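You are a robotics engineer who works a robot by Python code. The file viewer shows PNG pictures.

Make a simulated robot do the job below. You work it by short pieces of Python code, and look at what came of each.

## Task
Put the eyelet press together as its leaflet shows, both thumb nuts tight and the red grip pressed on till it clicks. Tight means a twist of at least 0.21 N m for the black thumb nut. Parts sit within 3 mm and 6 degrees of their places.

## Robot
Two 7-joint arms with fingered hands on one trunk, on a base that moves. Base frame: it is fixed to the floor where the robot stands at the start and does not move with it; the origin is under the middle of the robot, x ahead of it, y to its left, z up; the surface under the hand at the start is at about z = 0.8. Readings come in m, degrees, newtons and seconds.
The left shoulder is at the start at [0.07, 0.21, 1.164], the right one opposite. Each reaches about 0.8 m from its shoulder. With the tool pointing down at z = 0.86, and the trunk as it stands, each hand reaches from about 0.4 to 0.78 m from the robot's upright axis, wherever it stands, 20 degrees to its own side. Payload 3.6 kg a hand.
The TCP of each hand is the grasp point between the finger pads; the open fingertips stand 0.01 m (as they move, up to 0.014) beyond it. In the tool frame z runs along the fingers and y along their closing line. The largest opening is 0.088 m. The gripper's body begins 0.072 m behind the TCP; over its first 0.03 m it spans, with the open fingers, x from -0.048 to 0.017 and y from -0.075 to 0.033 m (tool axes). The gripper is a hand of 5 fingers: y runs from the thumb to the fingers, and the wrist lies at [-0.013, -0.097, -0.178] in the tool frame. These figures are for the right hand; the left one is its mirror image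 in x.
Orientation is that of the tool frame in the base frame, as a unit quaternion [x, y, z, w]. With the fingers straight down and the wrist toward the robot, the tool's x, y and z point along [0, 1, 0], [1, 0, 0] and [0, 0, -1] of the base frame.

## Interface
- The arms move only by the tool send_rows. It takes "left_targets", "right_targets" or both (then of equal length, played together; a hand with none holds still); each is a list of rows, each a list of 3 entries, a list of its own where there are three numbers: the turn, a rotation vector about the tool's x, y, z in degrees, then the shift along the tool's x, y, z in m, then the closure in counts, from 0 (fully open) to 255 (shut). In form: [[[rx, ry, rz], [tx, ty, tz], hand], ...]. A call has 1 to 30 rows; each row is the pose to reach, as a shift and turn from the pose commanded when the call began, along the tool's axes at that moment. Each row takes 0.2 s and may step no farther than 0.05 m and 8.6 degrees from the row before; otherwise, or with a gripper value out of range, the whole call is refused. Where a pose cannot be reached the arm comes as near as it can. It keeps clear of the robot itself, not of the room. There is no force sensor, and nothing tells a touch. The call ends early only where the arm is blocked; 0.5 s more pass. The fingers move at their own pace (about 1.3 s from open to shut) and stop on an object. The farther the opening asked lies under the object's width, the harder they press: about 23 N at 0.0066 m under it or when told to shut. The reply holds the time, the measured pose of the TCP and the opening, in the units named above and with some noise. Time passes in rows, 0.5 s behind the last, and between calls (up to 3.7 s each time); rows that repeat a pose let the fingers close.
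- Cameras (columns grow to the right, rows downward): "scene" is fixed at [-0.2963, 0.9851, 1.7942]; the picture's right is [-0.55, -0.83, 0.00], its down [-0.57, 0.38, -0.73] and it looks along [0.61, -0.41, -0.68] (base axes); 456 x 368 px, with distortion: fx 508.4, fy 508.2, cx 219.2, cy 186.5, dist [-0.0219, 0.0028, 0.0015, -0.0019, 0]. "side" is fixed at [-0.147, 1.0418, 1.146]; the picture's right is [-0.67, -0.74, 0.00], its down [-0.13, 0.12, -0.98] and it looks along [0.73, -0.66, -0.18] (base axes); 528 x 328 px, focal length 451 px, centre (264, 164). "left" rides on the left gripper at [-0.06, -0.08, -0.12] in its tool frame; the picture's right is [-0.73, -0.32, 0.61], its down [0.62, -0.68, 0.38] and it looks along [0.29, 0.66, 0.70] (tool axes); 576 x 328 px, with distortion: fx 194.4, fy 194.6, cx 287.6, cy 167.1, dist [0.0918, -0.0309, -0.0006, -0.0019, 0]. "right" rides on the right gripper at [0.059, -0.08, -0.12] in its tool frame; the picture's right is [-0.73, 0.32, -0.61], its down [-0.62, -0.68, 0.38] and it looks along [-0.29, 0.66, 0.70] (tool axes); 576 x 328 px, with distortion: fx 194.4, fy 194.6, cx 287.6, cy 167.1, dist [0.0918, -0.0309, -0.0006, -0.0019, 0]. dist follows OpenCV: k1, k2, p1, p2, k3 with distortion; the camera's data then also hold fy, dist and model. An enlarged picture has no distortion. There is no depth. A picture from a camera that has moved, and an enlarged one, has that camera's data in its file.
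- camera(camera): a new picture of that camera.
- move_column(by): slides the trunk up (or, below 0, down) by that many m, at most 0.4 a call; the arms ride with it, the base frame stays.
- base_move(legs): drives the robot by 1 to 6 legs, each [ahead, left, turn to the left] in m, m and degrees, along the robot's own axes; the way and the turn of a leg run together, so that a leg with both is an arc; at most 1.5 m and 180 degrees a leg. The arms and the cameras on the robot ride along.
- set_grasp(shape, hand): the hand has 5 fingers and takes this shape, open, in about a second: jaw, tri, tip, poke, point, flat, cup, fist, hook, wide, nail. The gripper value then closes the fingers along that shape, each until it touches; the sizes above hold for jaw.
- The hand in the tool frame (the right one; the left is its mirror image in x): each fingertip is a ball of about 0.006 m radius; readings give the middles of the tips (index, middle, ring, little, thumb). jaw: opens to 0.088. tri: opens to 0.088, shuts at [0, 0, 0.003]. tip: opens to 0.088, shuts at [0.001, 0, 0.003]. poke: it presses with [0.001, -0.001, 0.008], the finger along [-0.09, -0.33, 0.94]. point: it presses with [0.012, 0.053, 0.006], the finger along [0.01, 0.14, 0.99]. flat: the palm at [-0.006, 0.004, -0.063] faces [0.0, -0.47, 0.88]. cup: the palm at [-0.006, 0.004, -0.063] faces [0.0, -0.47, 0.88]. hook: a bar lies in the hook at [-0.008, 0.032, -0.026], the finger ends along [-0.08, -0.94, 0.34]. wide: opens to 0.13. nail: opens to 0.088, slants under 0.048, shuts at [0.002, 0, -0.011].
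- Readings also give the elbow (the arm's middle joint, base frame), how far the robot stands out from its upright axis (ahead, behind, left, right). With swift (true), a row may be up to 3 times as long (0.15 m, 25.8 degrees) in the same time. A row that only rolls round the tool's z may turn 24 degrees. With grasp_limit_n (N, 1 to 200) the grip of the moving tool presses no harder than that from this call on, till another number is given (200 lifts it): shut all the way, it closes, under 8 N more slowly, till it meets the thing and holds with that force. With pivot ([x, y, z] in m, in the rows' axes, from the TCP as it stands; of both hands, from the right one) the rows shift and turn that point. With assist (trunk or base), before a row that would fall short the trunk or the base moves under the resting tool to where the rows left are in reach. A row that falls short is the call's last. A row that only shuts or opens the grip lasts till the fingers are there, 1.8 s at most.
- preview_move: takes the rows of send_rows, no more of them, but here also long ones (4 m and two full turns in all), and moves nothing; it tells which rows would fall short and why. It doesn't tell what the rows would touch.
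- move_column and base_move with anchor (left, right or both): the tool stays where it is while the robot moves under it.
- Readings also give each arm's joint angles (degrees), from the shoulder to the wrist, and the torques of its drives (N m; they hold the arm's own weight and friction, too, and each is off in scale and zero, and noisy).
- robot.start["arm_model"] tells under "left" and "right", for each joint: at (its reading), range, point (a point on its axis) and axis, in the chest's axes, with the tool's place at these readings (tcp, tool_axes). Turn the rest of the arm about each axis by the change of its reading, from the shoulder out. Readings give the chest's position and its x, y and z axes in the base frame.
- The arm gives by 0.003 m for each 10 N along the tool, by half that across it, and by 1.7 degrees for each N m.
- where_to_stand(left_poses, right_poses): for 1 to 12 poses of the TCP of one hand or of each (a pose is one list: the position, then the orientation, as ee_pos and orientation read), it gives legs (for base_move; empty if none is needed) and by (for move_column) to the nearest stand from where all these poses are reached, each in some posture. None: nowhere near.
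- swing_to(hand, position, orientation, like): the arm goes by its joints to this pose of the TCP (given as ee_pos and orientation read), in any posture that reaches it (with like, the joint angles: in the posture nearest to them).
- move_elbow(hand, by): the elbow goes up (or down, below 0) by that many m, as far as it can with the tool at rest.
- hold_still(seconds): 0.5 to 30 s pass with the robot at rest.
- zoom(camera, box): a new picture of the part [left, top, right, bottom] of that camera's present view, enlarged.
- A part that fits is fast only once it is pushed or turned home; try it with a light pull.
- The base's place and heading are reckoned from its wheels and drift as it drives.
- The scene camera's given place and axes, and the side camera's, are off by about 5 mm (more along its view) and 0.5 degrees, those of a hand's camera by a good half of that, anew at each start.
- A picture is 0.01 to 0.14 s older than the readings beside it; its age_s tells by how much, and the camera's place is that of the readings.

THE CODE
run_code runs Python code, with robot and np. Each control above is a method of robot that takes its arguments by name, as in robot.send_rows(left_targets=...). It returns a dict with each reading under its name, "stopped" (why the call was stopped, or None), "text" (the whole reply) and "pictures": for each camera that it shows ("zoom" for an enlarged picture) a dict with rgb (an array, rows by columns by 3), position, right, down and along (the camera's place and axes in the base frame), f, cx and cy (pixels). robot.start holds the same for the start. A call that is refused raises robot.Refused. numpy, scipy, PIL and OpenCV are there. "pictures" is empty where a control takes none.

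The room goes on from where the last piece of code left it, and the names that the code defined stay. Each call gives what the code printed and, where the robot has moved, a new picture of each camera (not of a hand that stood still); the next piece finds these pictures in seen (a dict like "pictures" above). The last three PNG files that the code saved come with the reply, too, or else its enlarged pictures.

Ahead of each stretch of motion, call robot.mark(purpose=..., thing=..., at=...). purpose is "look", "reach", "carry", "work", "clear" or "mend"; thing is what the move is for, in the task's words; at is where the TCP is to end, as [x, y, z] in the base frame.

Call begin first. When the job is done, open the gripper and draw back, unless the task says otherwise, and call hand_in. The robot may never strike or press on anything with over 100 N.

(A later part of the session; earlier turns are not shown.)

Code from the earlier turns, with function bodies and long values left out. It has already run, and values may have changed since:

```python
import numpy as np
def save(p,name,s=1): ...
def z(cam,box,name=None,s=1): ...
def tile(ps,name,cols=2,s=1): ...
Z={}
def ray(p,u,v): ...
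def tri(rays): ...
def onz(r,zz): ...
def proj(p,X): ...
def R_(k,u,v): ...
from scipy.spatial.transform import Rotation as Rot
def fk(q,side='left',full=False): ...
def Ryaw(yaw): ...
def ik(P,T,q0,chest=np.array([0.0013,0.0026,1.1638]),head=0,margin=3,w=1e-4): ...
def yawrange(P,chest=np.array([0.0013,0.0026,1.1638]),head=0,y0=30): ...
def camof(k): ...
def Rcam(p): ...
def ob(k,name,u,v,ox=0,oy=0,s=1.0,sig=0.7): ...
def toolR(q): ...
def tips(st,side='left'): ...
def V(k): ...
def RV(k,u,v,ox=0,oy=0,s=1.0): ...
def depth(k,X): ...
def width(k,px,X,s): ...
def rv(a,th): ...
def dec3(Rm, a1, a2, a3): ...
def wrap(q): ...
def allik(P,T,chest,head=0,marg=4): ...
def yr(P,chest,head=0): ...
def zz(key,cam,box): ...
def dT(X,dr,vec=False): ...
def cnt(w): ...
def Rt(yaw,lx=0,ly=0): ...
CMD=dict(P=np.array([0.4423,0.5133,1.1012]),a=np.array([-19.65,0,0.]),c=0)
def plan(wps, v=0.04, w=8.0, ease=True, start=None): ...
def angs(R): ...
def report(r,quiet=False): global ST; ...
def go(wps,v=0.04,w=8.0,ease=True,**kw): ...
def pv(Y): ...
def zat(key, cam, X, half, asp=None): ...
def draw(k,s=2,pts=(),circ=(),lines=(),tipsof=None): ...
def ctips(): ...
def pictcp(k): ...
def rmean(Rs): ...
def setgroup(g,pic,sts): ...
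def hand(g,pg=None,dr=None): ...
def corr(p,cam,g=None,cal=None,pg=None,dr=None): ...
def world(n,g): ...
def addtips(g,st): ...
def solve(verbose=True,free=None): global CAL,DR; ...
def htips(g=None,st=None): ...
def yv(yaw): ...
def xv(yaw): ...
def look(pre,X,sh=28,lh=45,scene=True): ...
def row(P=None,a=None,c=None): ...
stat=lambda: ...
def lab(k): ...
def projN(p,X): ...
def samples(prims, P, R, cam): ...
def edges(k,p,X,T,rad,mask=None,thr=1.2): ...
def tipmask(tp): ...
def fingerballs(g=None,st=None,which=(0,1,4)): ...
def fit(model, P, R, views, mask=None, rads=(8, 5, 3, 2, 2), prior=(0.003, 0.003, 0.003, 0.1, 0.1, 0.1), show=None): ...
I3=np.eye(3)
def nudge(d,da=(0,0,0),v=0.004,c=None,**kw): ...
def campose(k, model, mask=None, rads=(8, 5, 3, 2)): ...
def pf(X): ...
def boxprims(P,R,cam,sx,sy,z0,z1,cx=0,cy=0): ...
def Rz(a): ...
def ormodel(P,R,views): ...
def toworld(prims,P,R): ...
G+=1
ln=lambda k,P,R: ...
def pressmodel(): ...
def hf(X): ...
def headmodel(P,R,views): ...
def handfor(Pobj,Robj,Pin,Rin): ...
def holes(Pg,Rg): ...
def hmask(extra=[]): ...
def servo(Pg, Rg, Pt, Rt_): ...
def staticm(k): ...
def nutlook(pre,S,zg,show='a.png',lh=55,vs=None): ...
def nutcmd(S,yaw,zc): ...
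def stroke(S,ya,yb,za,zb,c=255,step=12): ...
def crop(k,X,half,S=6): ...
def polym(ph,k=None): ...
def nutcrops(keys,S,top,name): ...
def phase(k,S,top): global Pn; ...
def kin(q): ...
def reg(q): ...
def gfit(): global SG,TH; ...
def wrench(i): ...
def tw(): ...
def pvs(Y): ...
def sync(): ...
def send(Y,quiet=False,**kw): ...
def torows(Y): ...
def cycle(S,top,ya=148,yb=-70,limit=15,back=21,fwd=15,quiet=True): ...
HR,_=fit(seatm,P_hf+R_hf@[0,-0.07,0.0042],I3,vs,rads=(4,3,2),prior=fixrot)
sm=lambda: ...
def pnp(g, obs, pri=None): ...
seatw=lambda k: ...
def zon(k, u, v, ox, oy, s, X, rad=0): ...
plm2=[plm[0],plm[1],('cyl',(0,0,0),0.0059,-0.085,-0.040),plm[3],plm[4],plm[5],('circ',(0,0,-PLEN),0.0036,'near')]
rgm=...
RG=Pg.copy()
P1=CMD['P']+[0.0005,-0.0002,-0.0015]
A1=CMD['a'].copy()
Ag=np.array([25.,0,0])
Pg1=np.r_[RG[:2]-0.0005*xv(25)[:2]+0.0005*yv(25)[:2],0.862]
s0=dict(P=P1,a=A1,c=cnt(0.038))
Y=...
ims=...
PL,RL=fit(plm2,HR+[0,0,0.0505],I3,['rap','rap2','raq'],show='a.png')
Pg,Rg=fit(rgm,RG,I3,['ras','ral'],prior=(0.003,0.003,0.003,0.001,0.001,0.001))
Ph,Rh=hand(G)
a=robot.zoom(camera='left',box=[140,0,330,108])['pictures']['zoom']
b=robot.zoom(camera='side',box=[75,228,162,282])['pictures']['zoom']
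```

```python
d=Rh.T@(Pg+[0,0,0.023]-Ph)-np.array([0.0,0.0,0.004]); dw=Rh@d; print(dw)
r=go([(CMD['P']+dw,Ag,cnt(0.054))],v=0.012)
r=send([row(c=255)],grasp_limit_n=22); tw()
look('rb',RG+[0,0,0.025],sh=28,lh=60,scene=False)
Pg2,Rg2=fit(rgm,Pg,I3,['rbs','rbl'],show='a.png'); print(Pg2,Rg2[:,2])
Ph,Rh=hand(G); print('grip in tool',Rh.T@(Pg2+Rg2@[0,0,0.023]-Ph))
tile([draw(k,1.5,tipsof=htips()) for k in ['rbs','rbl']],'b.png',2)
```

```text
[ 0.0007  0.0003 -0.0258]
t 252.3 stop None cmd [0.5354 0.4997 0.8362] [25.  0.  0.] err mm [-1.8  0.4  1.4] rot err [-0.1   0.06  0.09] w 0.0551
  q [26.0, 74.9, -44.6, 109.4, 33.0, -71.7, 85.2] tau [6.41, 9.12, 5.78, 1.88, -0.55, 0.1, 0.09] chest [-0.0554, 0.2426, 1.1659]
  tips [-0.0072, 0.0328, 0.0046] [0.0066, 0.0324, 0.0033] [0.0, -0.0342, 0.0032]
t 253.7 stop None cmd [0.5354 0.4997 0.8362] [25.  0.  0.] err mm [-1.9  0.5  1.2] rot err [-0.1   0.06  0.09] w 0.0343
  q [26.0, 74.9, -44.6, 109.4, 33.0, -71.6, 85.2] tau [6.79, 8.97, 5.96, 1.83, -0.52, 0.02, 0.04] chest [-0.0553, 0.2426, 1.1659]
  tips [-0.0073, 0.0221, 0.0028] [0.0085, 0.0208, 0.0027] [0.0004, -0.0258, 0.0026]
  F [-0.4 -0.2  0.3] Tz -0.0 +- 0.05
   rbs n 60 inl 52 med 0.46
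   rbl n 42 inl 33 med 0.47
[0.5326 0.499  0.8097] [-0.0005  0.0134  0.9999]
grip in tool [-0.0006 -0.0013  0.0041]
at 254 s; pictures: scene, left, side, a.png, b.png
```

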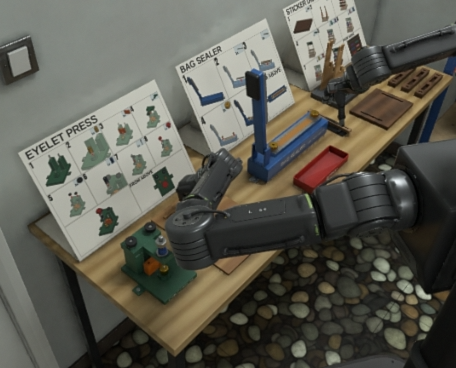

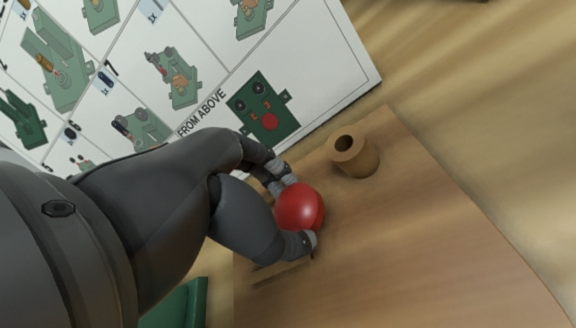

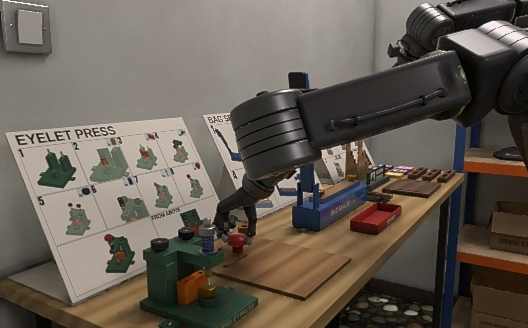

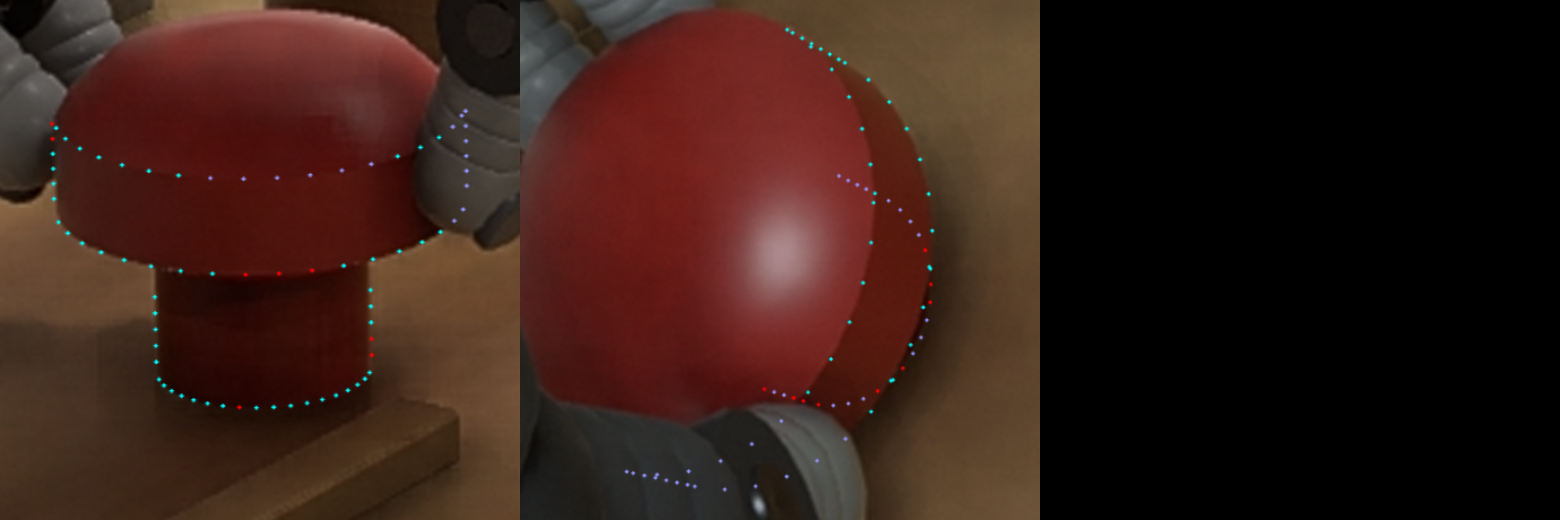

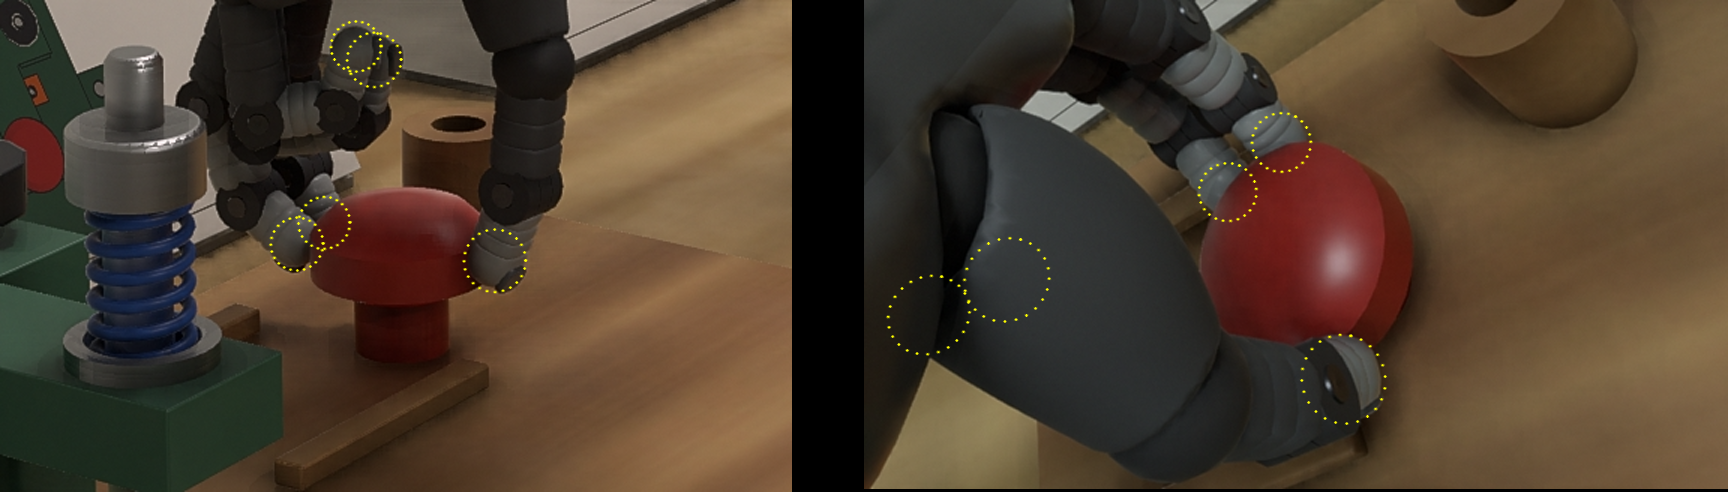

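```python
Ral=Rot.align_vectors([[0,0,1.]],[Rg2[:,2]])[0].as_matrix()
Pc,Ac=servo(Pg2,Rg2,PL+[0,0,0.006],Ral@Rg2); Pc=Pc+np.array([-0.0012,0.0,0.0]); print(Pc,Ac)
robot.mark(purpose="carry",thing="red grip",at=[float(Pc[0]),float(Pc[1]),float(Pc[2]-0.018)])
P0=CMD['P'].copy()
r=go([(P0+[0,0,0.03],Ag,255),(P0+[-0.035,0.04,0.11],Ag,255),(Pc+[0.03,-0.035,0.024],Ac,255),(Pc+[0.002,-0.002,0.014],Ac,255),(Pc,Ac,255)],v=0.025,w=5); tw()
Pe=PL+[0,0,0.006]
look('rc',Pe+[0,0,0.002],sh=27,lh=55)
Ph2,Rh2=hand(G); Pe=Ph2+Rh2@Rh.T@(Pg2-Ph); Re=Rh2@Rh.T@Rg2
Pg3,Rg3=fit(rgm,Pe,Re,['rcs','rcc','rcl'],show='a.png'); print((Pg3-PL)*1000,Rg3[:,2]); print('grip in tool',Rh2.T@(Pg3+Rg3@[0,0,0.023]-Ph2))
tile([Z['rcs'],Z['rcc'],Z['rcl']],'b.png',2,1.4)
```

```text
[0.3844 0.6734 0.9808] [25.     -0.2997  0.7105]
t 257.3 stop None cmd [0.3844 0.6734 0.9808] [25.     -0.2997  0.7105] err mm [ 0.8 -0.2 -0.3] rot err [ 0.03  0.14 -0.  ] w 0.03
  q [42.3, 133.9, -71.0, 129.4, 60.7, -36.0, 72.7] tau [0.06, 7.5, 4.83, -1.49, -0.37, 0.07, 0.06] chest [-0.0564, 0.243, 1.1632]
  tips [-0.0073, 0.0221, 0.0028] [0.0085, 0.0208, 0.0027] [0.0004, -0.0258, 0.0026]
  F [-0.  -0.3  0.1] Tz 0.03 +- 0.05
   rcs n 62 inl 61 med 0.25
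   rcc n 55 inl 44 med 0.55
   rcl n 36 inl 12 med 1.52
[1.8586 0.1049 4.7889] [ 0.0014 -0.0166  0.9999]
grip in tool [-0.0011 -0.0006  0.0038]
at 257 s; pictures: scene, left, side, a.png, b.png
```

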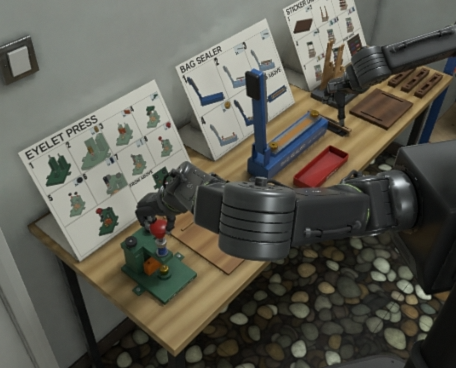

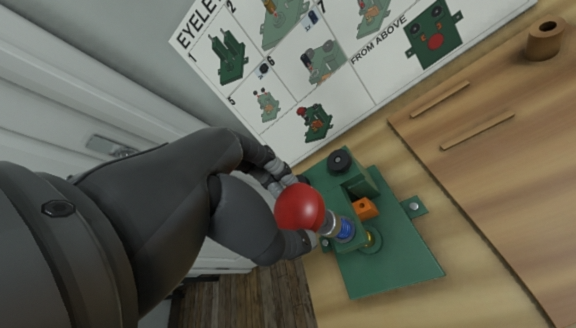

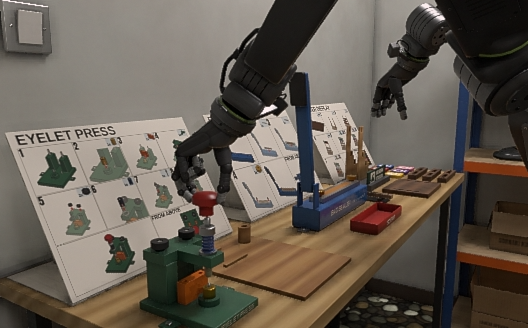

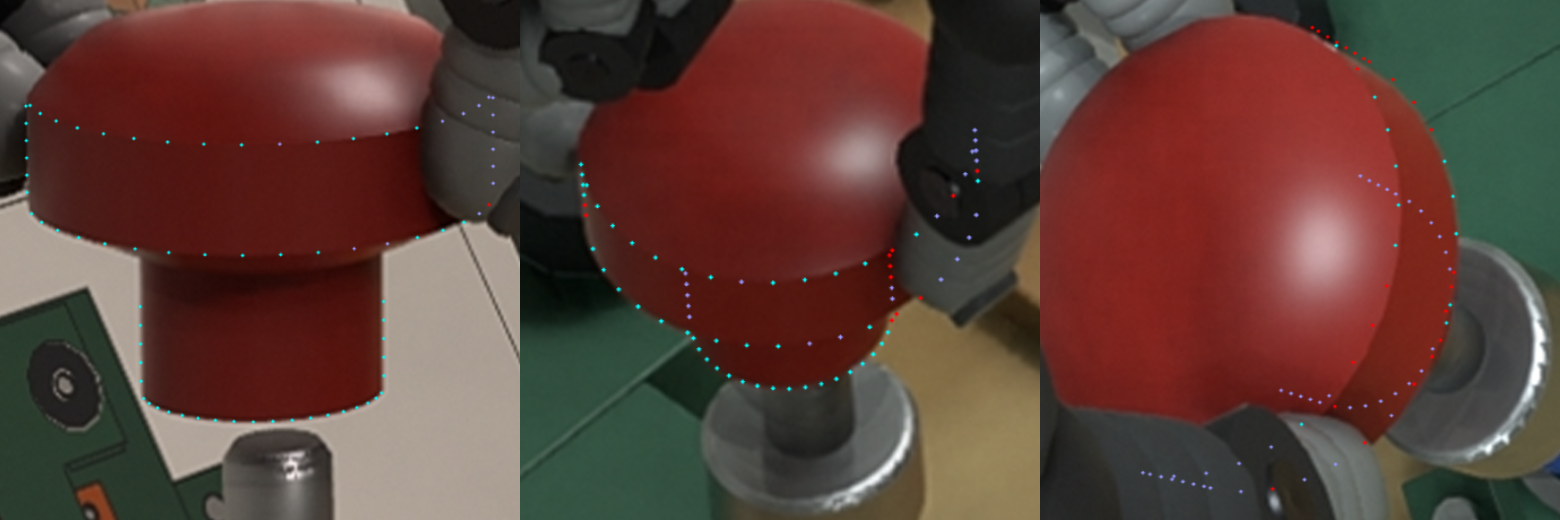

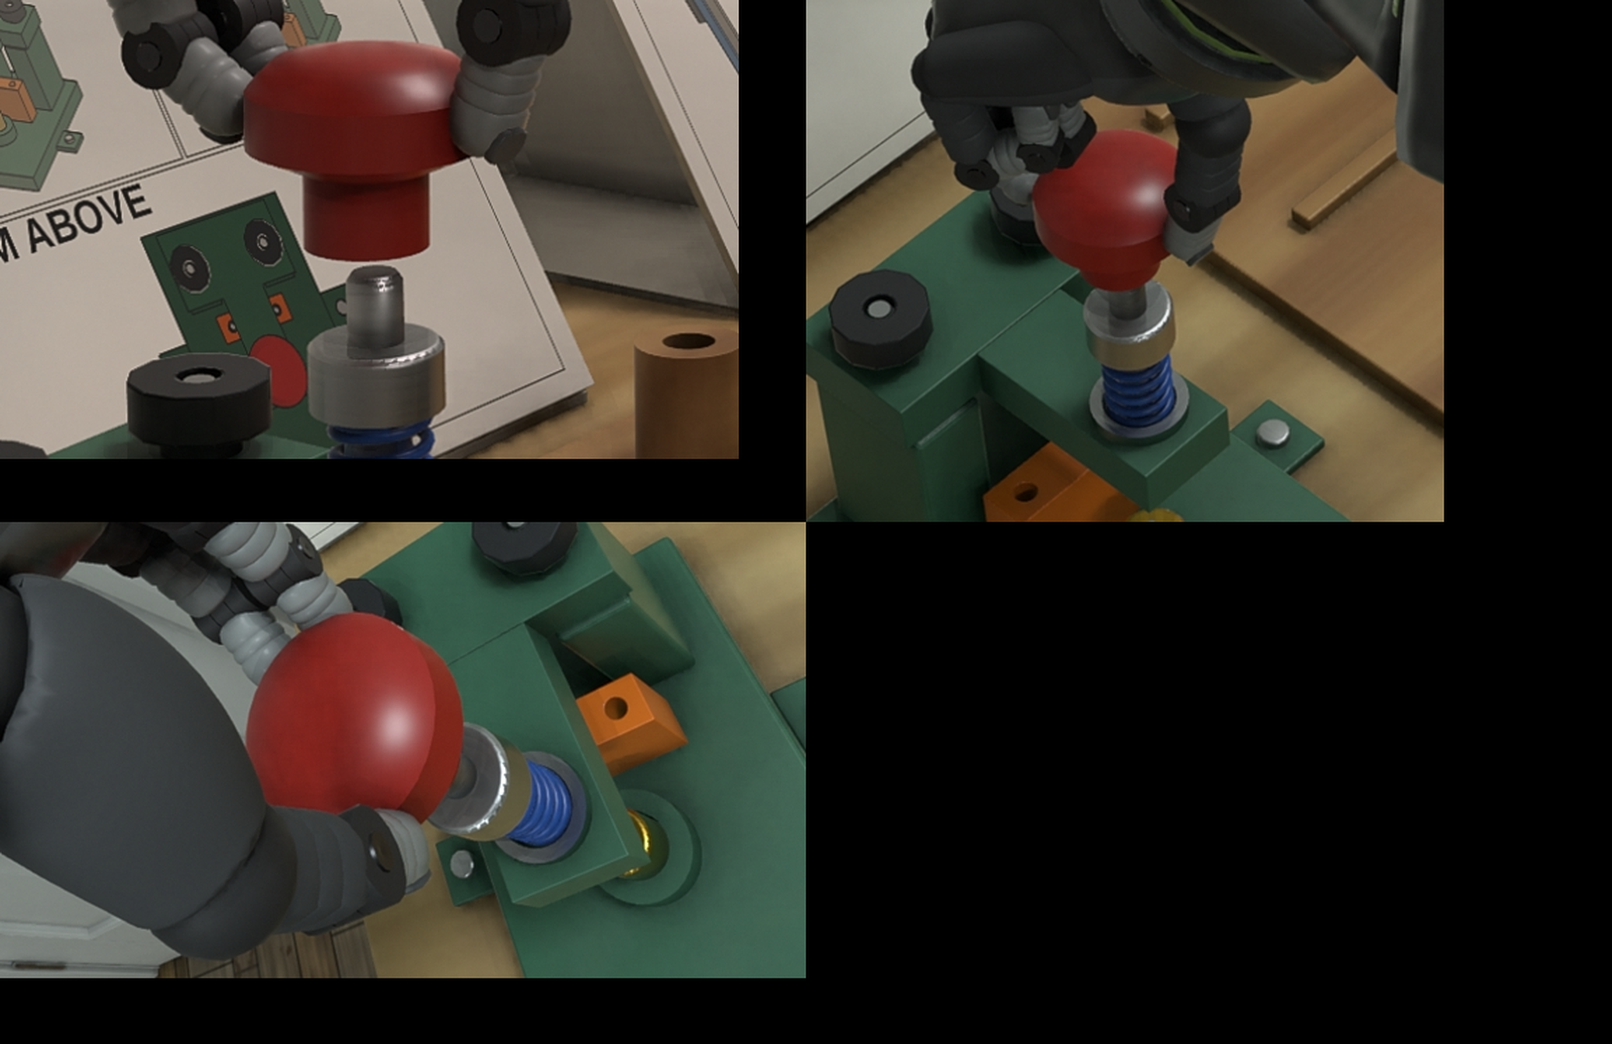

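```python
plt_=[('cyl',(0,0,0),0.0049,-0.01,-0.002),('cyl',(0,0,0),0.012,-0.023,-0.014),('circ',(0,0,-0.024),0.012,'near'),('circ',(0,0,-0.0126),0.0118,'far')]
Pg3,Rg3=fit(rgm,Pg3,Rg3,['rcs','rcc']); PL3,_=fit(plt_,PL,I3,['rcs','rcc'],prior=(0.003,0.003,0.003,0.003,0.003,0.003)); print((Pg3-PL3)*1000,Rg3[:,2],(PL3-PL)*1000)
Ral=Rot.align_vectors([[0,0,1.]],[Rg3[:,2]])[0].as_matrix()
Pc,Ac=servo(Pg3,Rg3,PL3+[0,0,0.0015],Ral@Rg3); print(Pc,Ac)
r=go([(Pc,Ac,255)],v=0.003,w=1,ease=False); tw()
look('rd',PL+[0,0,0.002],sh=27,lh=55)
Pg4,Rg4=fit(rgm,PL3+[0,0,0.0015],Ral@Rg3,['rds','rdc'],show='a.png'); PL4,_=fit(plt_,PL,I3,['rds','rdc'],prior=(0.003,0.003,0.003,0.003,0.003,0.003)); print((Pg4-PL4)*1000,Rg4[:,2],(PL4-PL)*1000)
```

```text
rcs n 61 inl 60 med 0.25
   rcc n 55 inl 48 med 0.49
   rcs n 56 inl 54 med 0.31
   rcc n 50 inl 48 med 0.26
[1.9654 0.1538 5.0202] [ 0.0023 -0.0153  0.9999] [ 0.0861 -0.119  -0.2868]
[0.3824 0.6737 0.9773] [25.0007 -0.0483 -0.1413]
t 258.0 stop None cmd [0.3824 0.6737 0.9773] [25.0007 -0.0483 -0.1413] err mm [-1.5  0.8  1.2] rot err [0.07 0.4  0.09] w 0.03
  q [42.6, 134.2, -72.1, 129.5, 60.7, -35.0, 72.7] tau [0.03, 8.27, 4.29, -1.39, -0.36, 0.14, 0.08] chest [-0.0567, 0.243, 1.1632]
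  tips [-0.0073, 0.0221, 0.0028] [0.0085, 0.0208, 0.0027] [0.001, -0.0256, 0.002]
  F [-0.2 -0.1 -0.6] Tz 0.01 +- 0.05
   rds n 64 inl 60 med 0.23
   rdc n 55 inl 51 med 0.25
   rds n 58 inl 56 med 0.24
   rdc n 42 inl 40 med 0.25
[-1.1524 -0.1071  2.8622] [-0.0005 -0.0047  1.    ] [ 0.034  -0.1579 -0.2371]
at 258 s; pictures: scene, side, a.png
```

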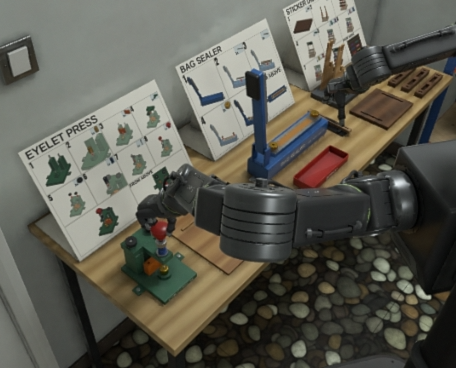

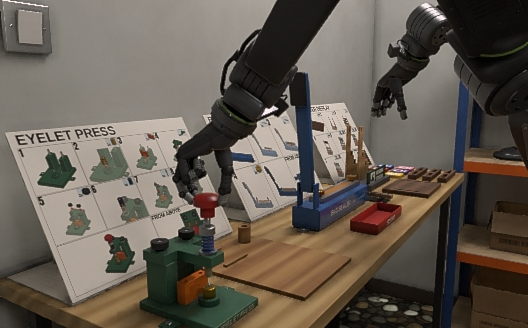

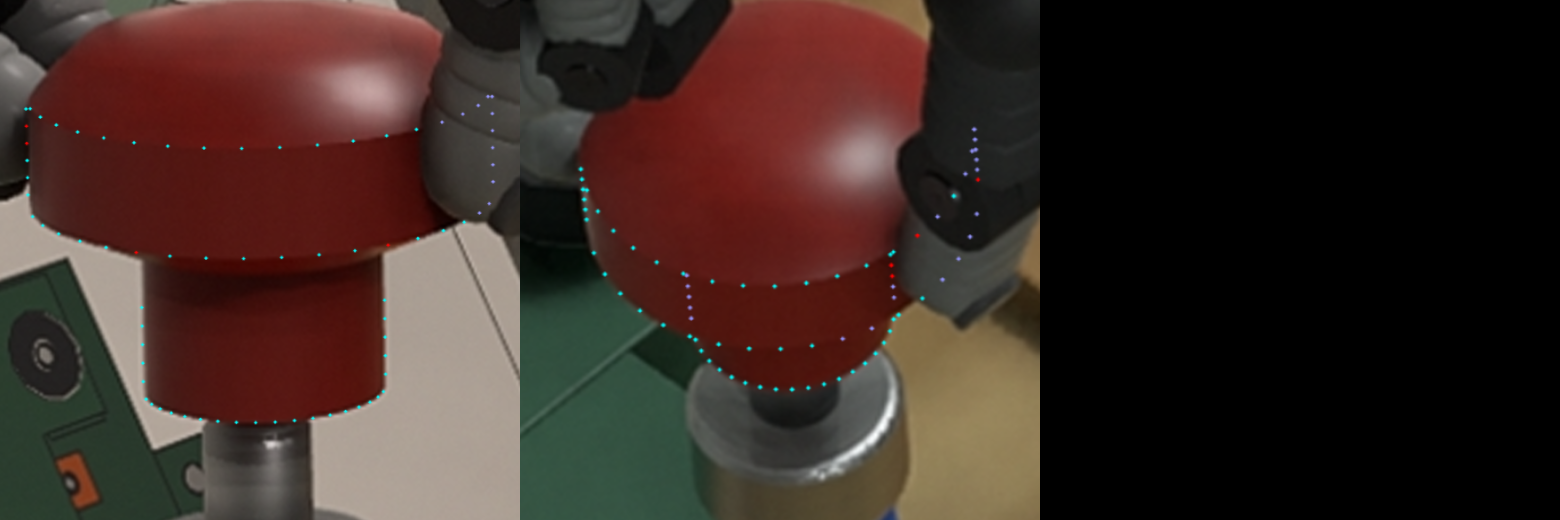

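```python
robot.mark(purpose="work",thing="red grip",at=[float(CMD['P'][0]+0.0008),float(CMD['P'][1]),0.958])
P0=CMD['P'].copy()
r=go([(P0+[0.0008,0.0,-0.002],CMD['a'],255),(P0+[0.0008,0.0,-0.007],CMD['a'],255)],v=0.0025,ease=False); tw()
def chk(pre,Pg_,Rg_,PL_,show='a.png'):
    look(pre,HR+[0,0,0.045],sh=27,lh=55)
    a,Ra=fit(rgm,Pg_,Rg_,[pre+'s',pre+'c']); b,_=fit(plt2,PL_,I3,[pre+'s',pre+'c'],prior=(0.003,0.003,0.003,0.003,0.003,0.003))
    Ph,Rh=hand(G)
    print('grip-top',np.round((a-b)*1000,2),'tilt',np.round(Ra[:,2],3),'plunger moved',np.round((b-PL4)*1000,2),'grip in tool',np.round(Rh.T@(a+Ra@[0,0,0.023]-Ph)*1000,1))
    tile([draw(pre+k,1.5,circ=[(a,0.011),(b+[0,0,-0.024],0.012)]) for k in 'scl'],show,2)
    return a,Ra,b
plt2=[('cyl',(0,0,0),0.012,-0.023,-0.014),('circ',(0,0,-0.024),0.012,'near')]
Pg5,Rg5,PL5=chk('re',Pg4+[0.0008,0,-0.007],Rg4,PL4)
```

```text
t 258.9 stop None cmd [0.3832 0.6737 0.9703] [25.0007 -0.0483 -0.1413] err mm [-0.2  0.8  4.7] rot err [-0.18  0.42  0.09] w 0.0301
  q [43.0, 133.4, -72.8, 129.2, 59.2, -35.1, 73.5] tau [-1.7, 4.95, 2.22, -0.65, 0.18, -0.13, 0.0] chest [-0.0574, 0.2421, 1.1635]
  tips [-0.0071, 0.0213, 0.002] [0.0085, 0.0208, 0.0027] [0.001, -0.0256, 0.002]
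  F [ 0.5 -0.1 -8.9] Tz 0.01 +- 0.05
   res n 20 inl 12 med 0.89
   rec n 56 inl 53 med 0.24
   res n 32 inl 29 med 0.25
   rec n 32 inl 31 med 0.25
grip-top [ 2.48 -1.44 -4.52] tilt [-0.01   0.014  1.   ] plunger moved [ 0.36 -0.14 -0.08] grip in tool [-4.   1.7  8.2]
at 259 s; pictures: scene, left, side, a.png
```

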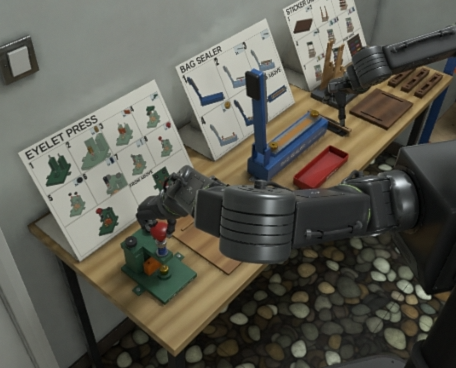

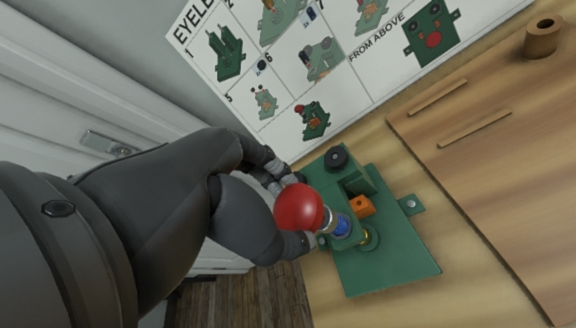

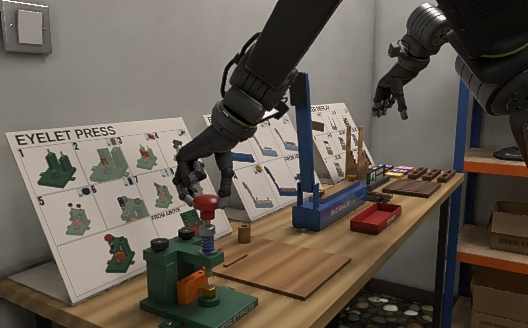

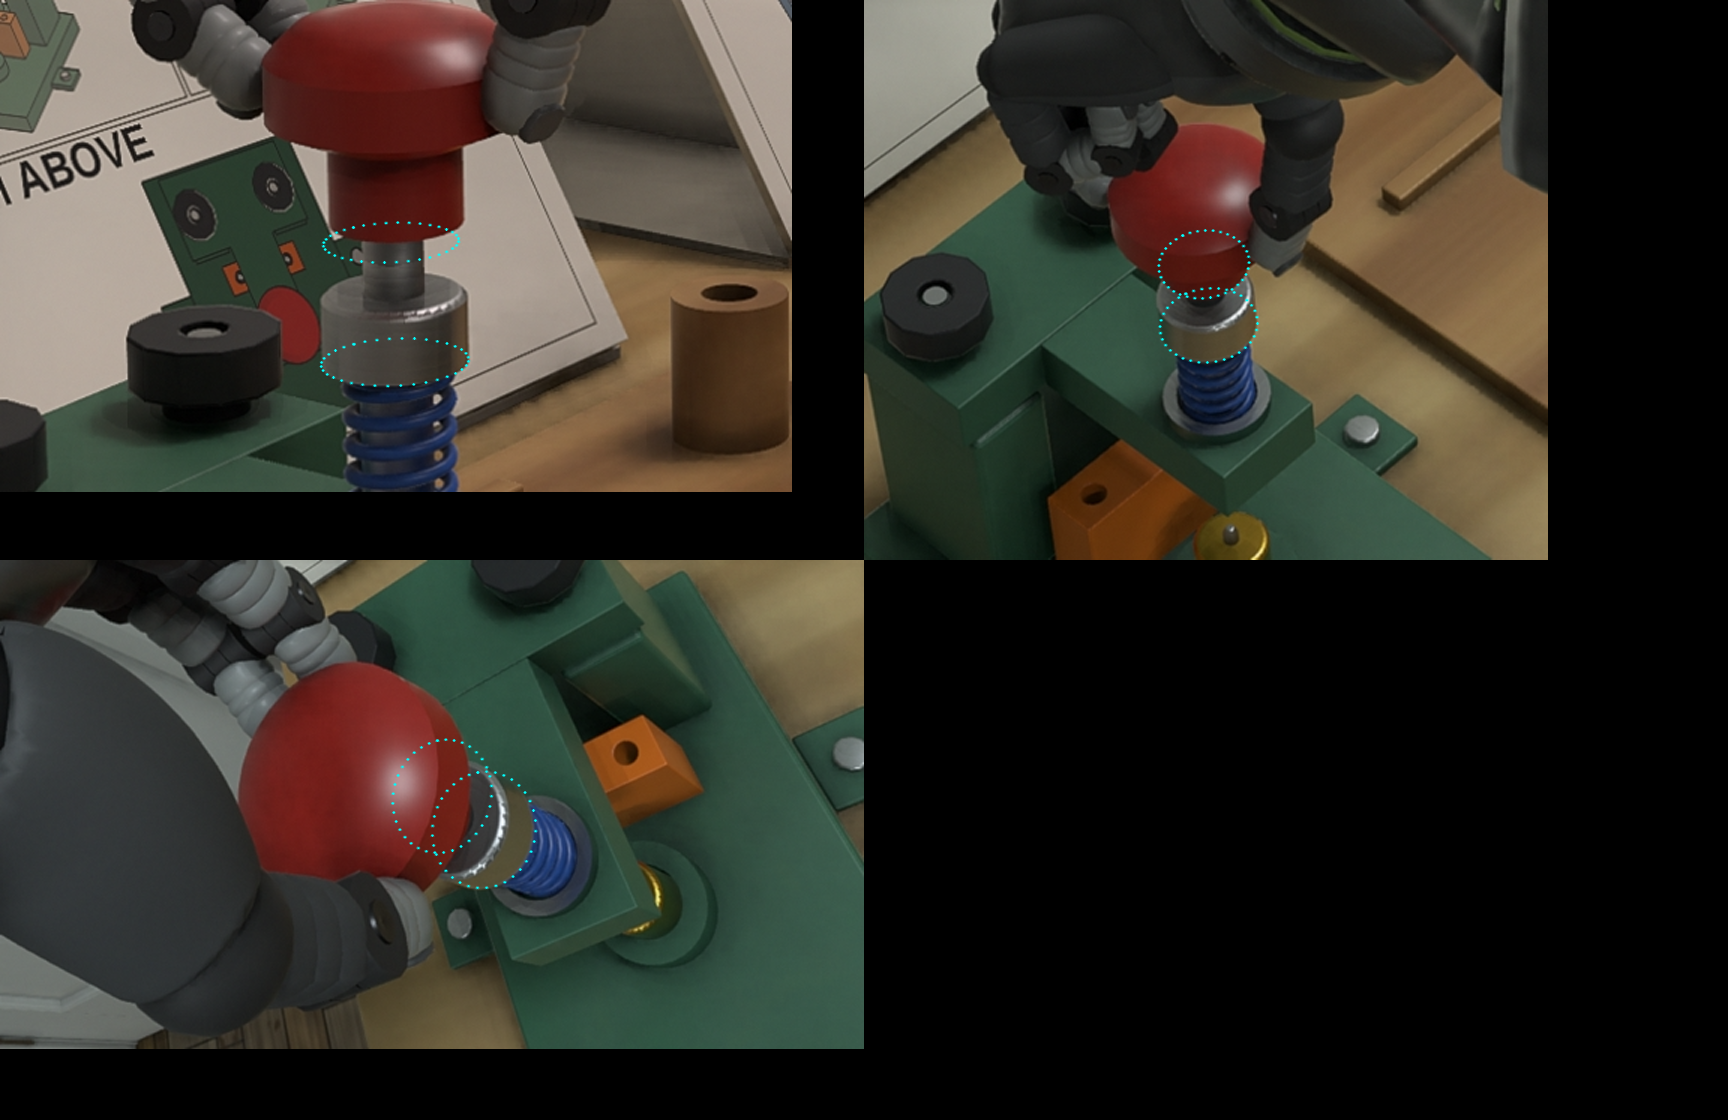

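```python
Pg5,Rg5=fit(rgm,PL4+[0,0,-0.0005],Rg4,['res','rec'],show='a.png'); PL5,RL5=fit(plt_,PL4,I3,['res','rec'],prior=(0.003,0.003,0.003,0.01,0.01,0.003),show='b.png')
Ph,Rh=hand(G)
print('grip-top',np.round((Pg5-PL5)*1000,2),'tilt',np.round(Rg5[:,2],3),'plunger moved',np.round((PL5-PL4)*1000,2),RL5[:,2],'grip in tool',np.round(Rh.T@(Pg5+Rg5@[0,0,0.023]-Ph)*1000,1))
for k in 'sc': print(k,V('re'+k)['right'],V('re'+k)['down'])
```

```text
res n 62 inl 56 med 0.25
   rec n 57 inl 50 med 0.26
   res n 57 inl 54 med 0.25
   rec n 39 inl 36 med 0.29
grip-top [-1.07  0.08  0.17] tilt [-0.02   0.013  1.   ] plunger moved [ 0.21 -0.14 -0.05] [-0.0085  0.0013  1.    ] grip in tool [-1.  -1.3  3.5]
s [-0.6625 -0.7491  0.0008] [-0.1299  0.1138 -0.985 ]
c [-0.5455 -0.838   0.0125] [-0.5775  0.365  -0.7303]
at 259 s; pictures: a.png, b.png
```

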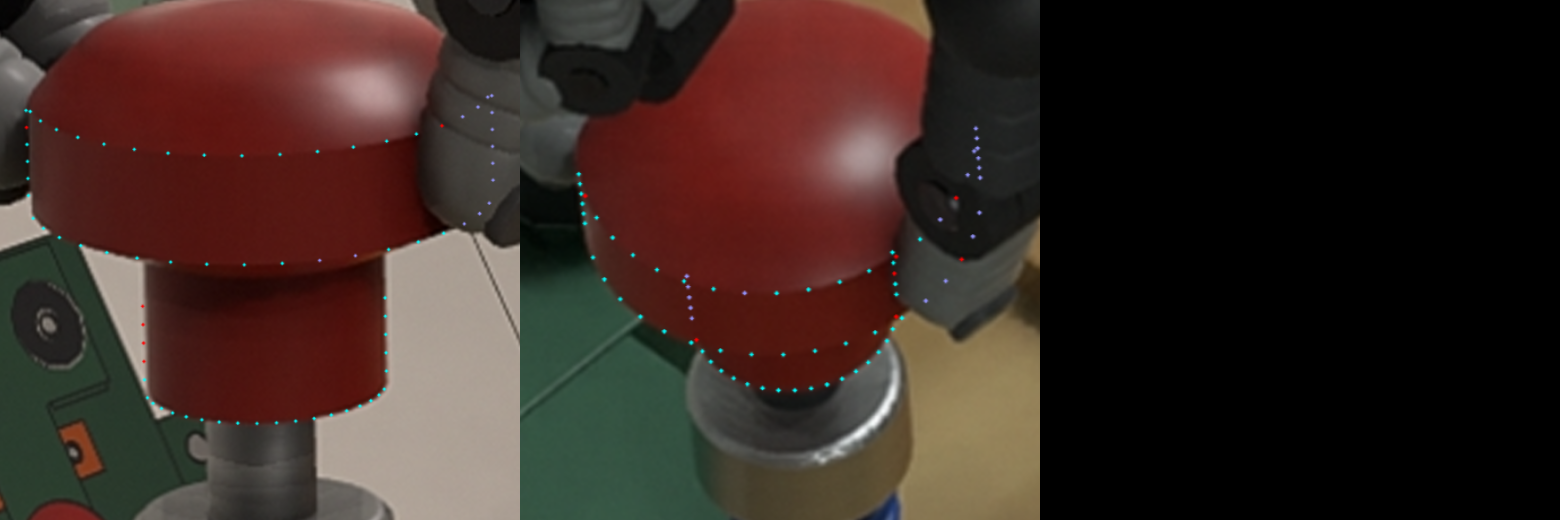

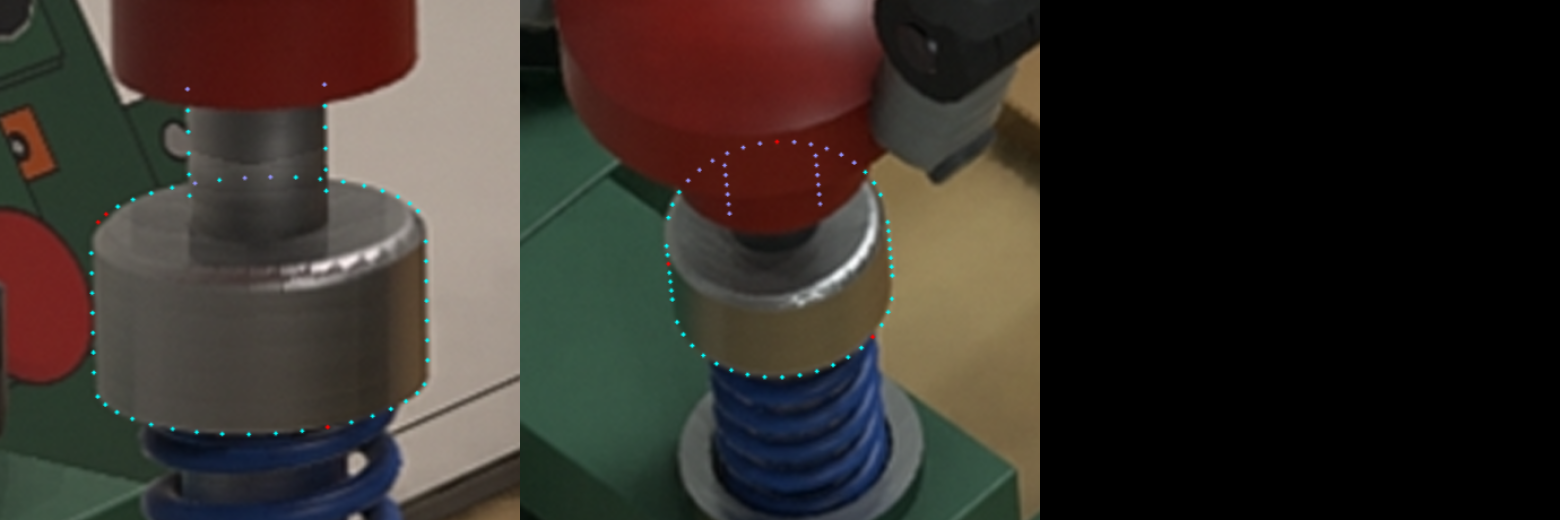

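```python
P0=CMD['P'].copy()
r=go([(P0+[0.0002,0.0,0.003],CMD['a'],255),(P0+[0.0013,-0.0001,0.003],CMD['a'],255)],v=0.002,ease=False); tw()
def chk(pre,z0,show='a.png'):
    look(pre,HR+[0,0,0.052],sh=27,lh=55)
    Ph,Rh=hand(G); a0=Ph+Rh@np.array([-0.001,-0.001,0.0268 if z0 is None else z0])
    a,Ra=fit(rgm,a0,I3,[pre+'s',pre+'c'],rads=(14,9,5,3,2,2)); b,_=fit(plt2,PL4,I3,[pre+'s',pre+'c'],prior=(0.003,0.003,0.003,0.003,0.003,0.003))
    print('grip-top',np.round((a-b)*1000,2),'tilt',np.round(Ra[:,2],3),'plunger moved',np.round((b-PL4)*1000,2),'grip in tool',np.round(Rh.T@(a+Ra@[0,0,0.023]-Ph)*1000,1))
    tile([draw(pre+k,1.5,circ=[(a,0.011),(b+[0,0,-0.024],0.012)]) for k in 'sc'],show,2)
    return a,Ra,b
Pg6,Rg6,PL6=chk('rf',None)
```

```text
t 259.8 stop None cmd [0.3845 0.6736 0.9733] [25.0007 -0.0483 -0.1413] err mm [0.4 0.3 4.2] rot err [ 0.14  0.49 -0.  ] w 0.03
  q [42.6, 133.4, -72.3, 128.9, 60.0, -35.0, 73.0] tau [-1.35, 6.81, 4.01, -1.64, -0.09, 0.03, -0.01] chest [-0.0553, 0.2418, 1.1629]
  tips [-0.0071, 0.0213, 0.002] [0.0085, 0.0208, 0.0027] [0.0013, -0.026, 0.0027]
  F [ 0.   0.2 -3. ] Tz -0.04 +- 0.05
   rfs n 65 inl 59 med 0.24
   rfc n 56 inl 50 med 0.5
   rfs n 32 inl 32 med 0.29
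   rfc n 32 inl 31 med 0.25
grip-top [-0.8   0.32  0.15] tilt [-0.013  0.016  1.   ] plunger moved [1.32 0.07 0.07] grip in tool [ 0.2 -0.7  5. ]
at 260 s; pictures: scene, side, a.png
```

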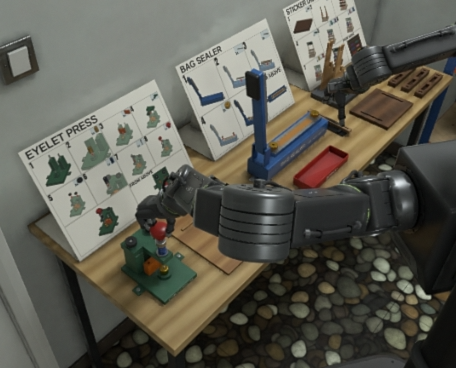

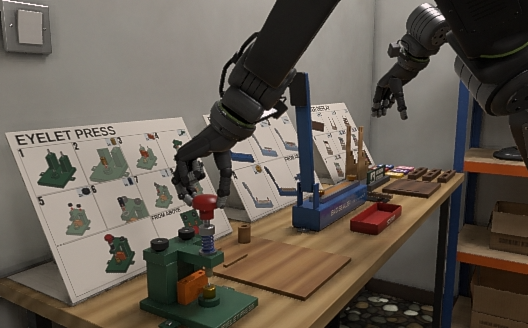

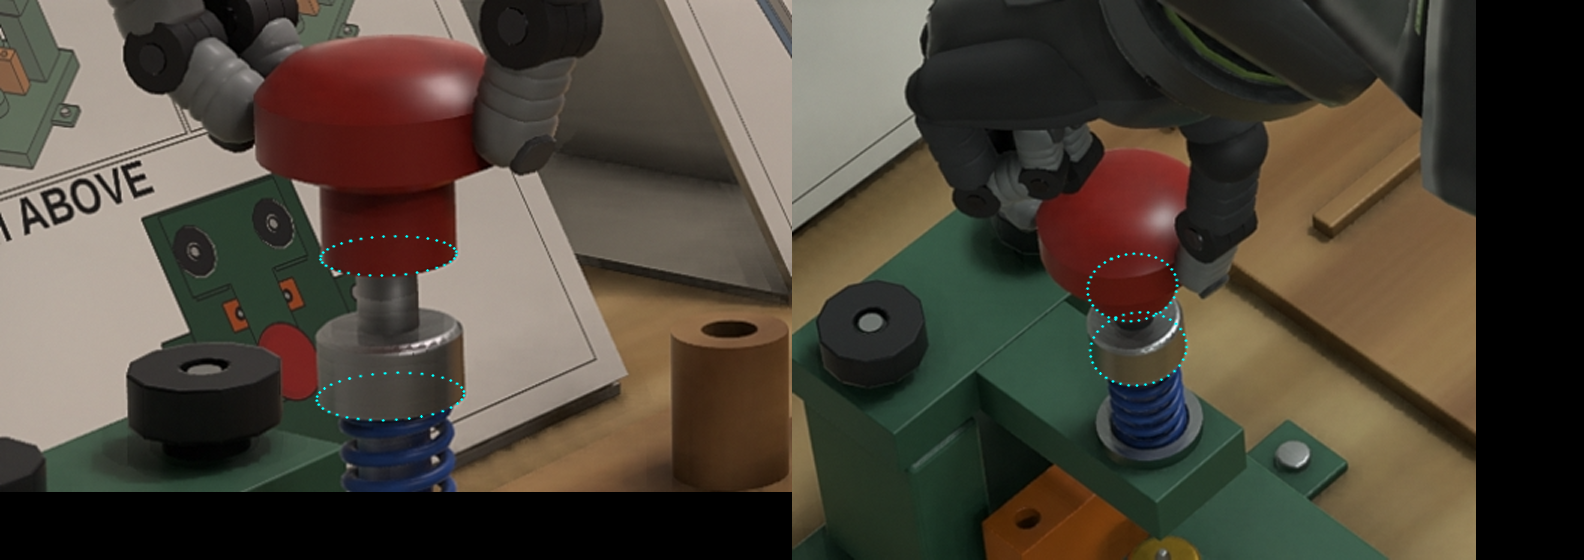

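```python
robot.mark(purpose="mend",thing="red grip",at=[float(CMD['P'][0]),float(CMD['P'][1]),float(CMD['P'][2]+0.003)])
r=nudge((0,-0.0002,0.003),v=0.003); tw()
def chk2(pre,z0=None):
    a,Ra,b=chk(pre,z0)
    b,Rb=fit(plt_,b,I3,[pre+'s',pre+'c'],prior=(0.003,0.003,0.003,0.01,0.01,0.003))
    print('grip-top',np.round((a-b)*1000,2),'plunger moved',np.round((b-PL4)*1000,2),Rb[:,2]); return a,Ra,b
Pg7,Rg7,PL7=chk2('rg')
```

```text
t 260.6 stop None cmd [0.3845 0.6734 0.9763] [25.0007 -0.0483 -0.1413] err mm [-0.2  0.2  1.5] rot err [ 0.14  0.49 -0.  ] w 0.0299
  q [42.5, 133.7, -71.8, 129.1, 60.7, -35.2, 72.7] tau [-0.93, 8.47, 5.16, -1.79, -0.25, 0.2, 0.03] chest [-0.0548, 0.2422, 1.1629]
  tips [-0.0071, 0.0213, 0.002] [0.0085, 0.0208, 0.0027] [0.0013, -0.026, 0.0027]
  F [-0.8 -0.7  1.7] Tz -0.04 +- 0.05
   rgs n 64 inl 56 med 0.25
   rgc n 53 inl 51 med 0.27
   rgs n 32 inl 30 med 0.23
   rgc n 32 inl 31 med 0.25
grip-top [0.61 0.59 1.95] tilt [-0.001 -0.006  1.   ] plunger moved [ 0.2  -0.3  -0.17] grip in tool [-0.8 -0.6  4.5]
   rgs n 59 inl 51 med 0.25
   rgc n 43 inl 41 med 0.24
grip-top [0.88 0.49 1.86] plunger moved [-0.07 -0.2  -0.08] [-0.0144  0.0036  0.9999]
at 261 s; pictures: scene, side, a.png
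```

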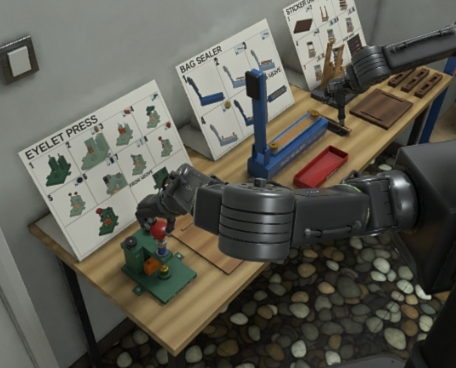

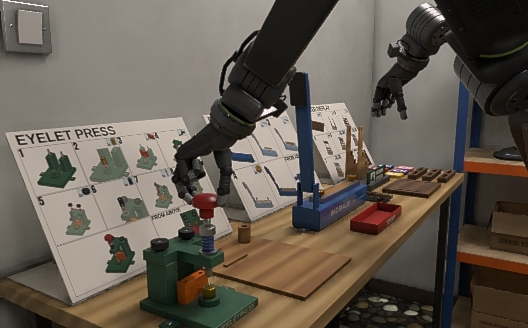

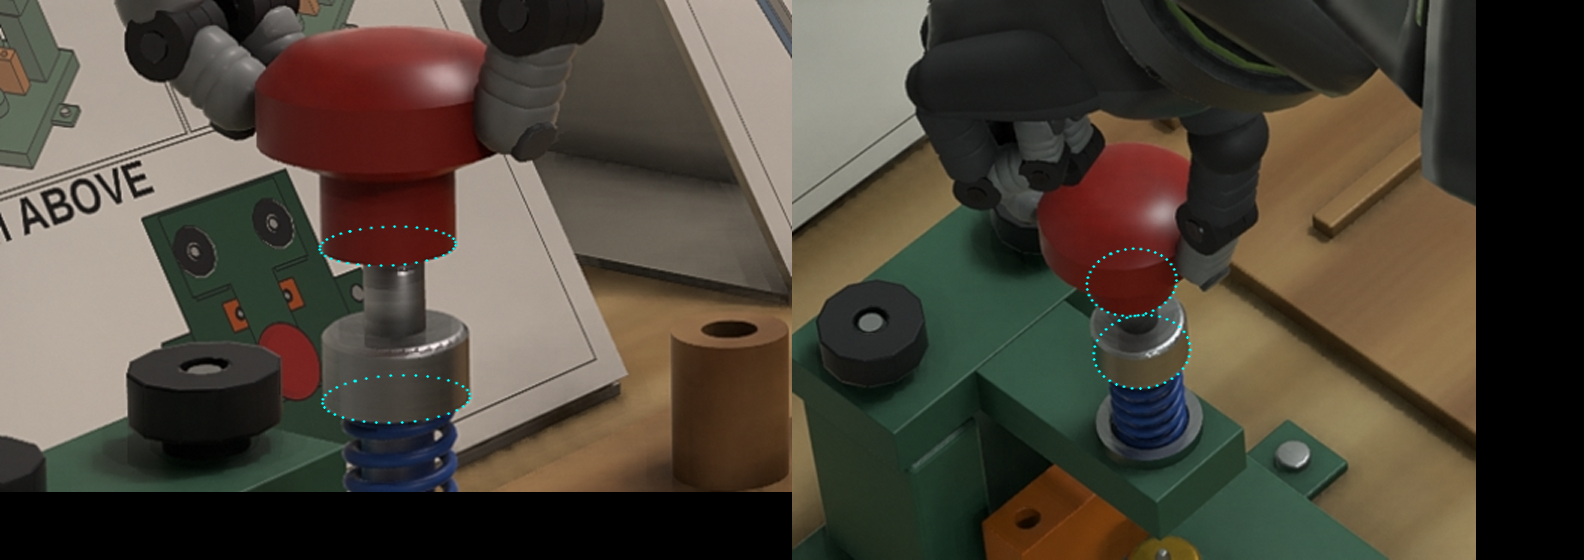

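```python
r=nudge((-0.0008,-0.0005,-0.0005),v=0.003); tw()
Pg8,Rg8,PL8=chk2('rh')
```

```text
t 261.3 stop None cmd [0.3837 0.6729 0.9758] [25.0007 -0.0483 -0.1413] err mm [0.1 1.2 0.8] rot err [-0.02  0.46  0.09] w 0.0299
  q [42.6, 133.7, -72.1, 129.3, 60.2, -35.2, 73.0] tau [-0.09, 7.52, 4.64, -1.69, -0.3, 0.15, 0.02] chest [-0.0549, 0.2422, 1.163]
  tips [-0.0071, 0.0213, 0.002] [0.0085, 0.0208, 0.0027] [0.0013, -0.026, 0.0027]
  F [ 0.2  0.1 -0.5] Tz -0.04 +- 0.05
   rhs n 66 inl 58 med 0.24
   rhc n 52 inl 51 med 0.26
   rhs n 32 inl 29 med 0.25
   rhc n 32 inl 31 med 0.25
grip-top [-0.28  0.24  1.26] tilt [-0.003 -0.008  1.   ] plunger moved [ 0.21 -0.3  -0.18] grip in tool [-0.5 -0.9  3.5]
   rhs n 59 inl 56 med 0.25
   rhc n 42 inl 39 med 0.25
grip-top [-0.03  0.16  1.18] plunger moved [-0.04 -0.21 -0.1 ] [-0.0132  0.0031  0.9999]
at 261 s; pictures: scene, side, a.png
```

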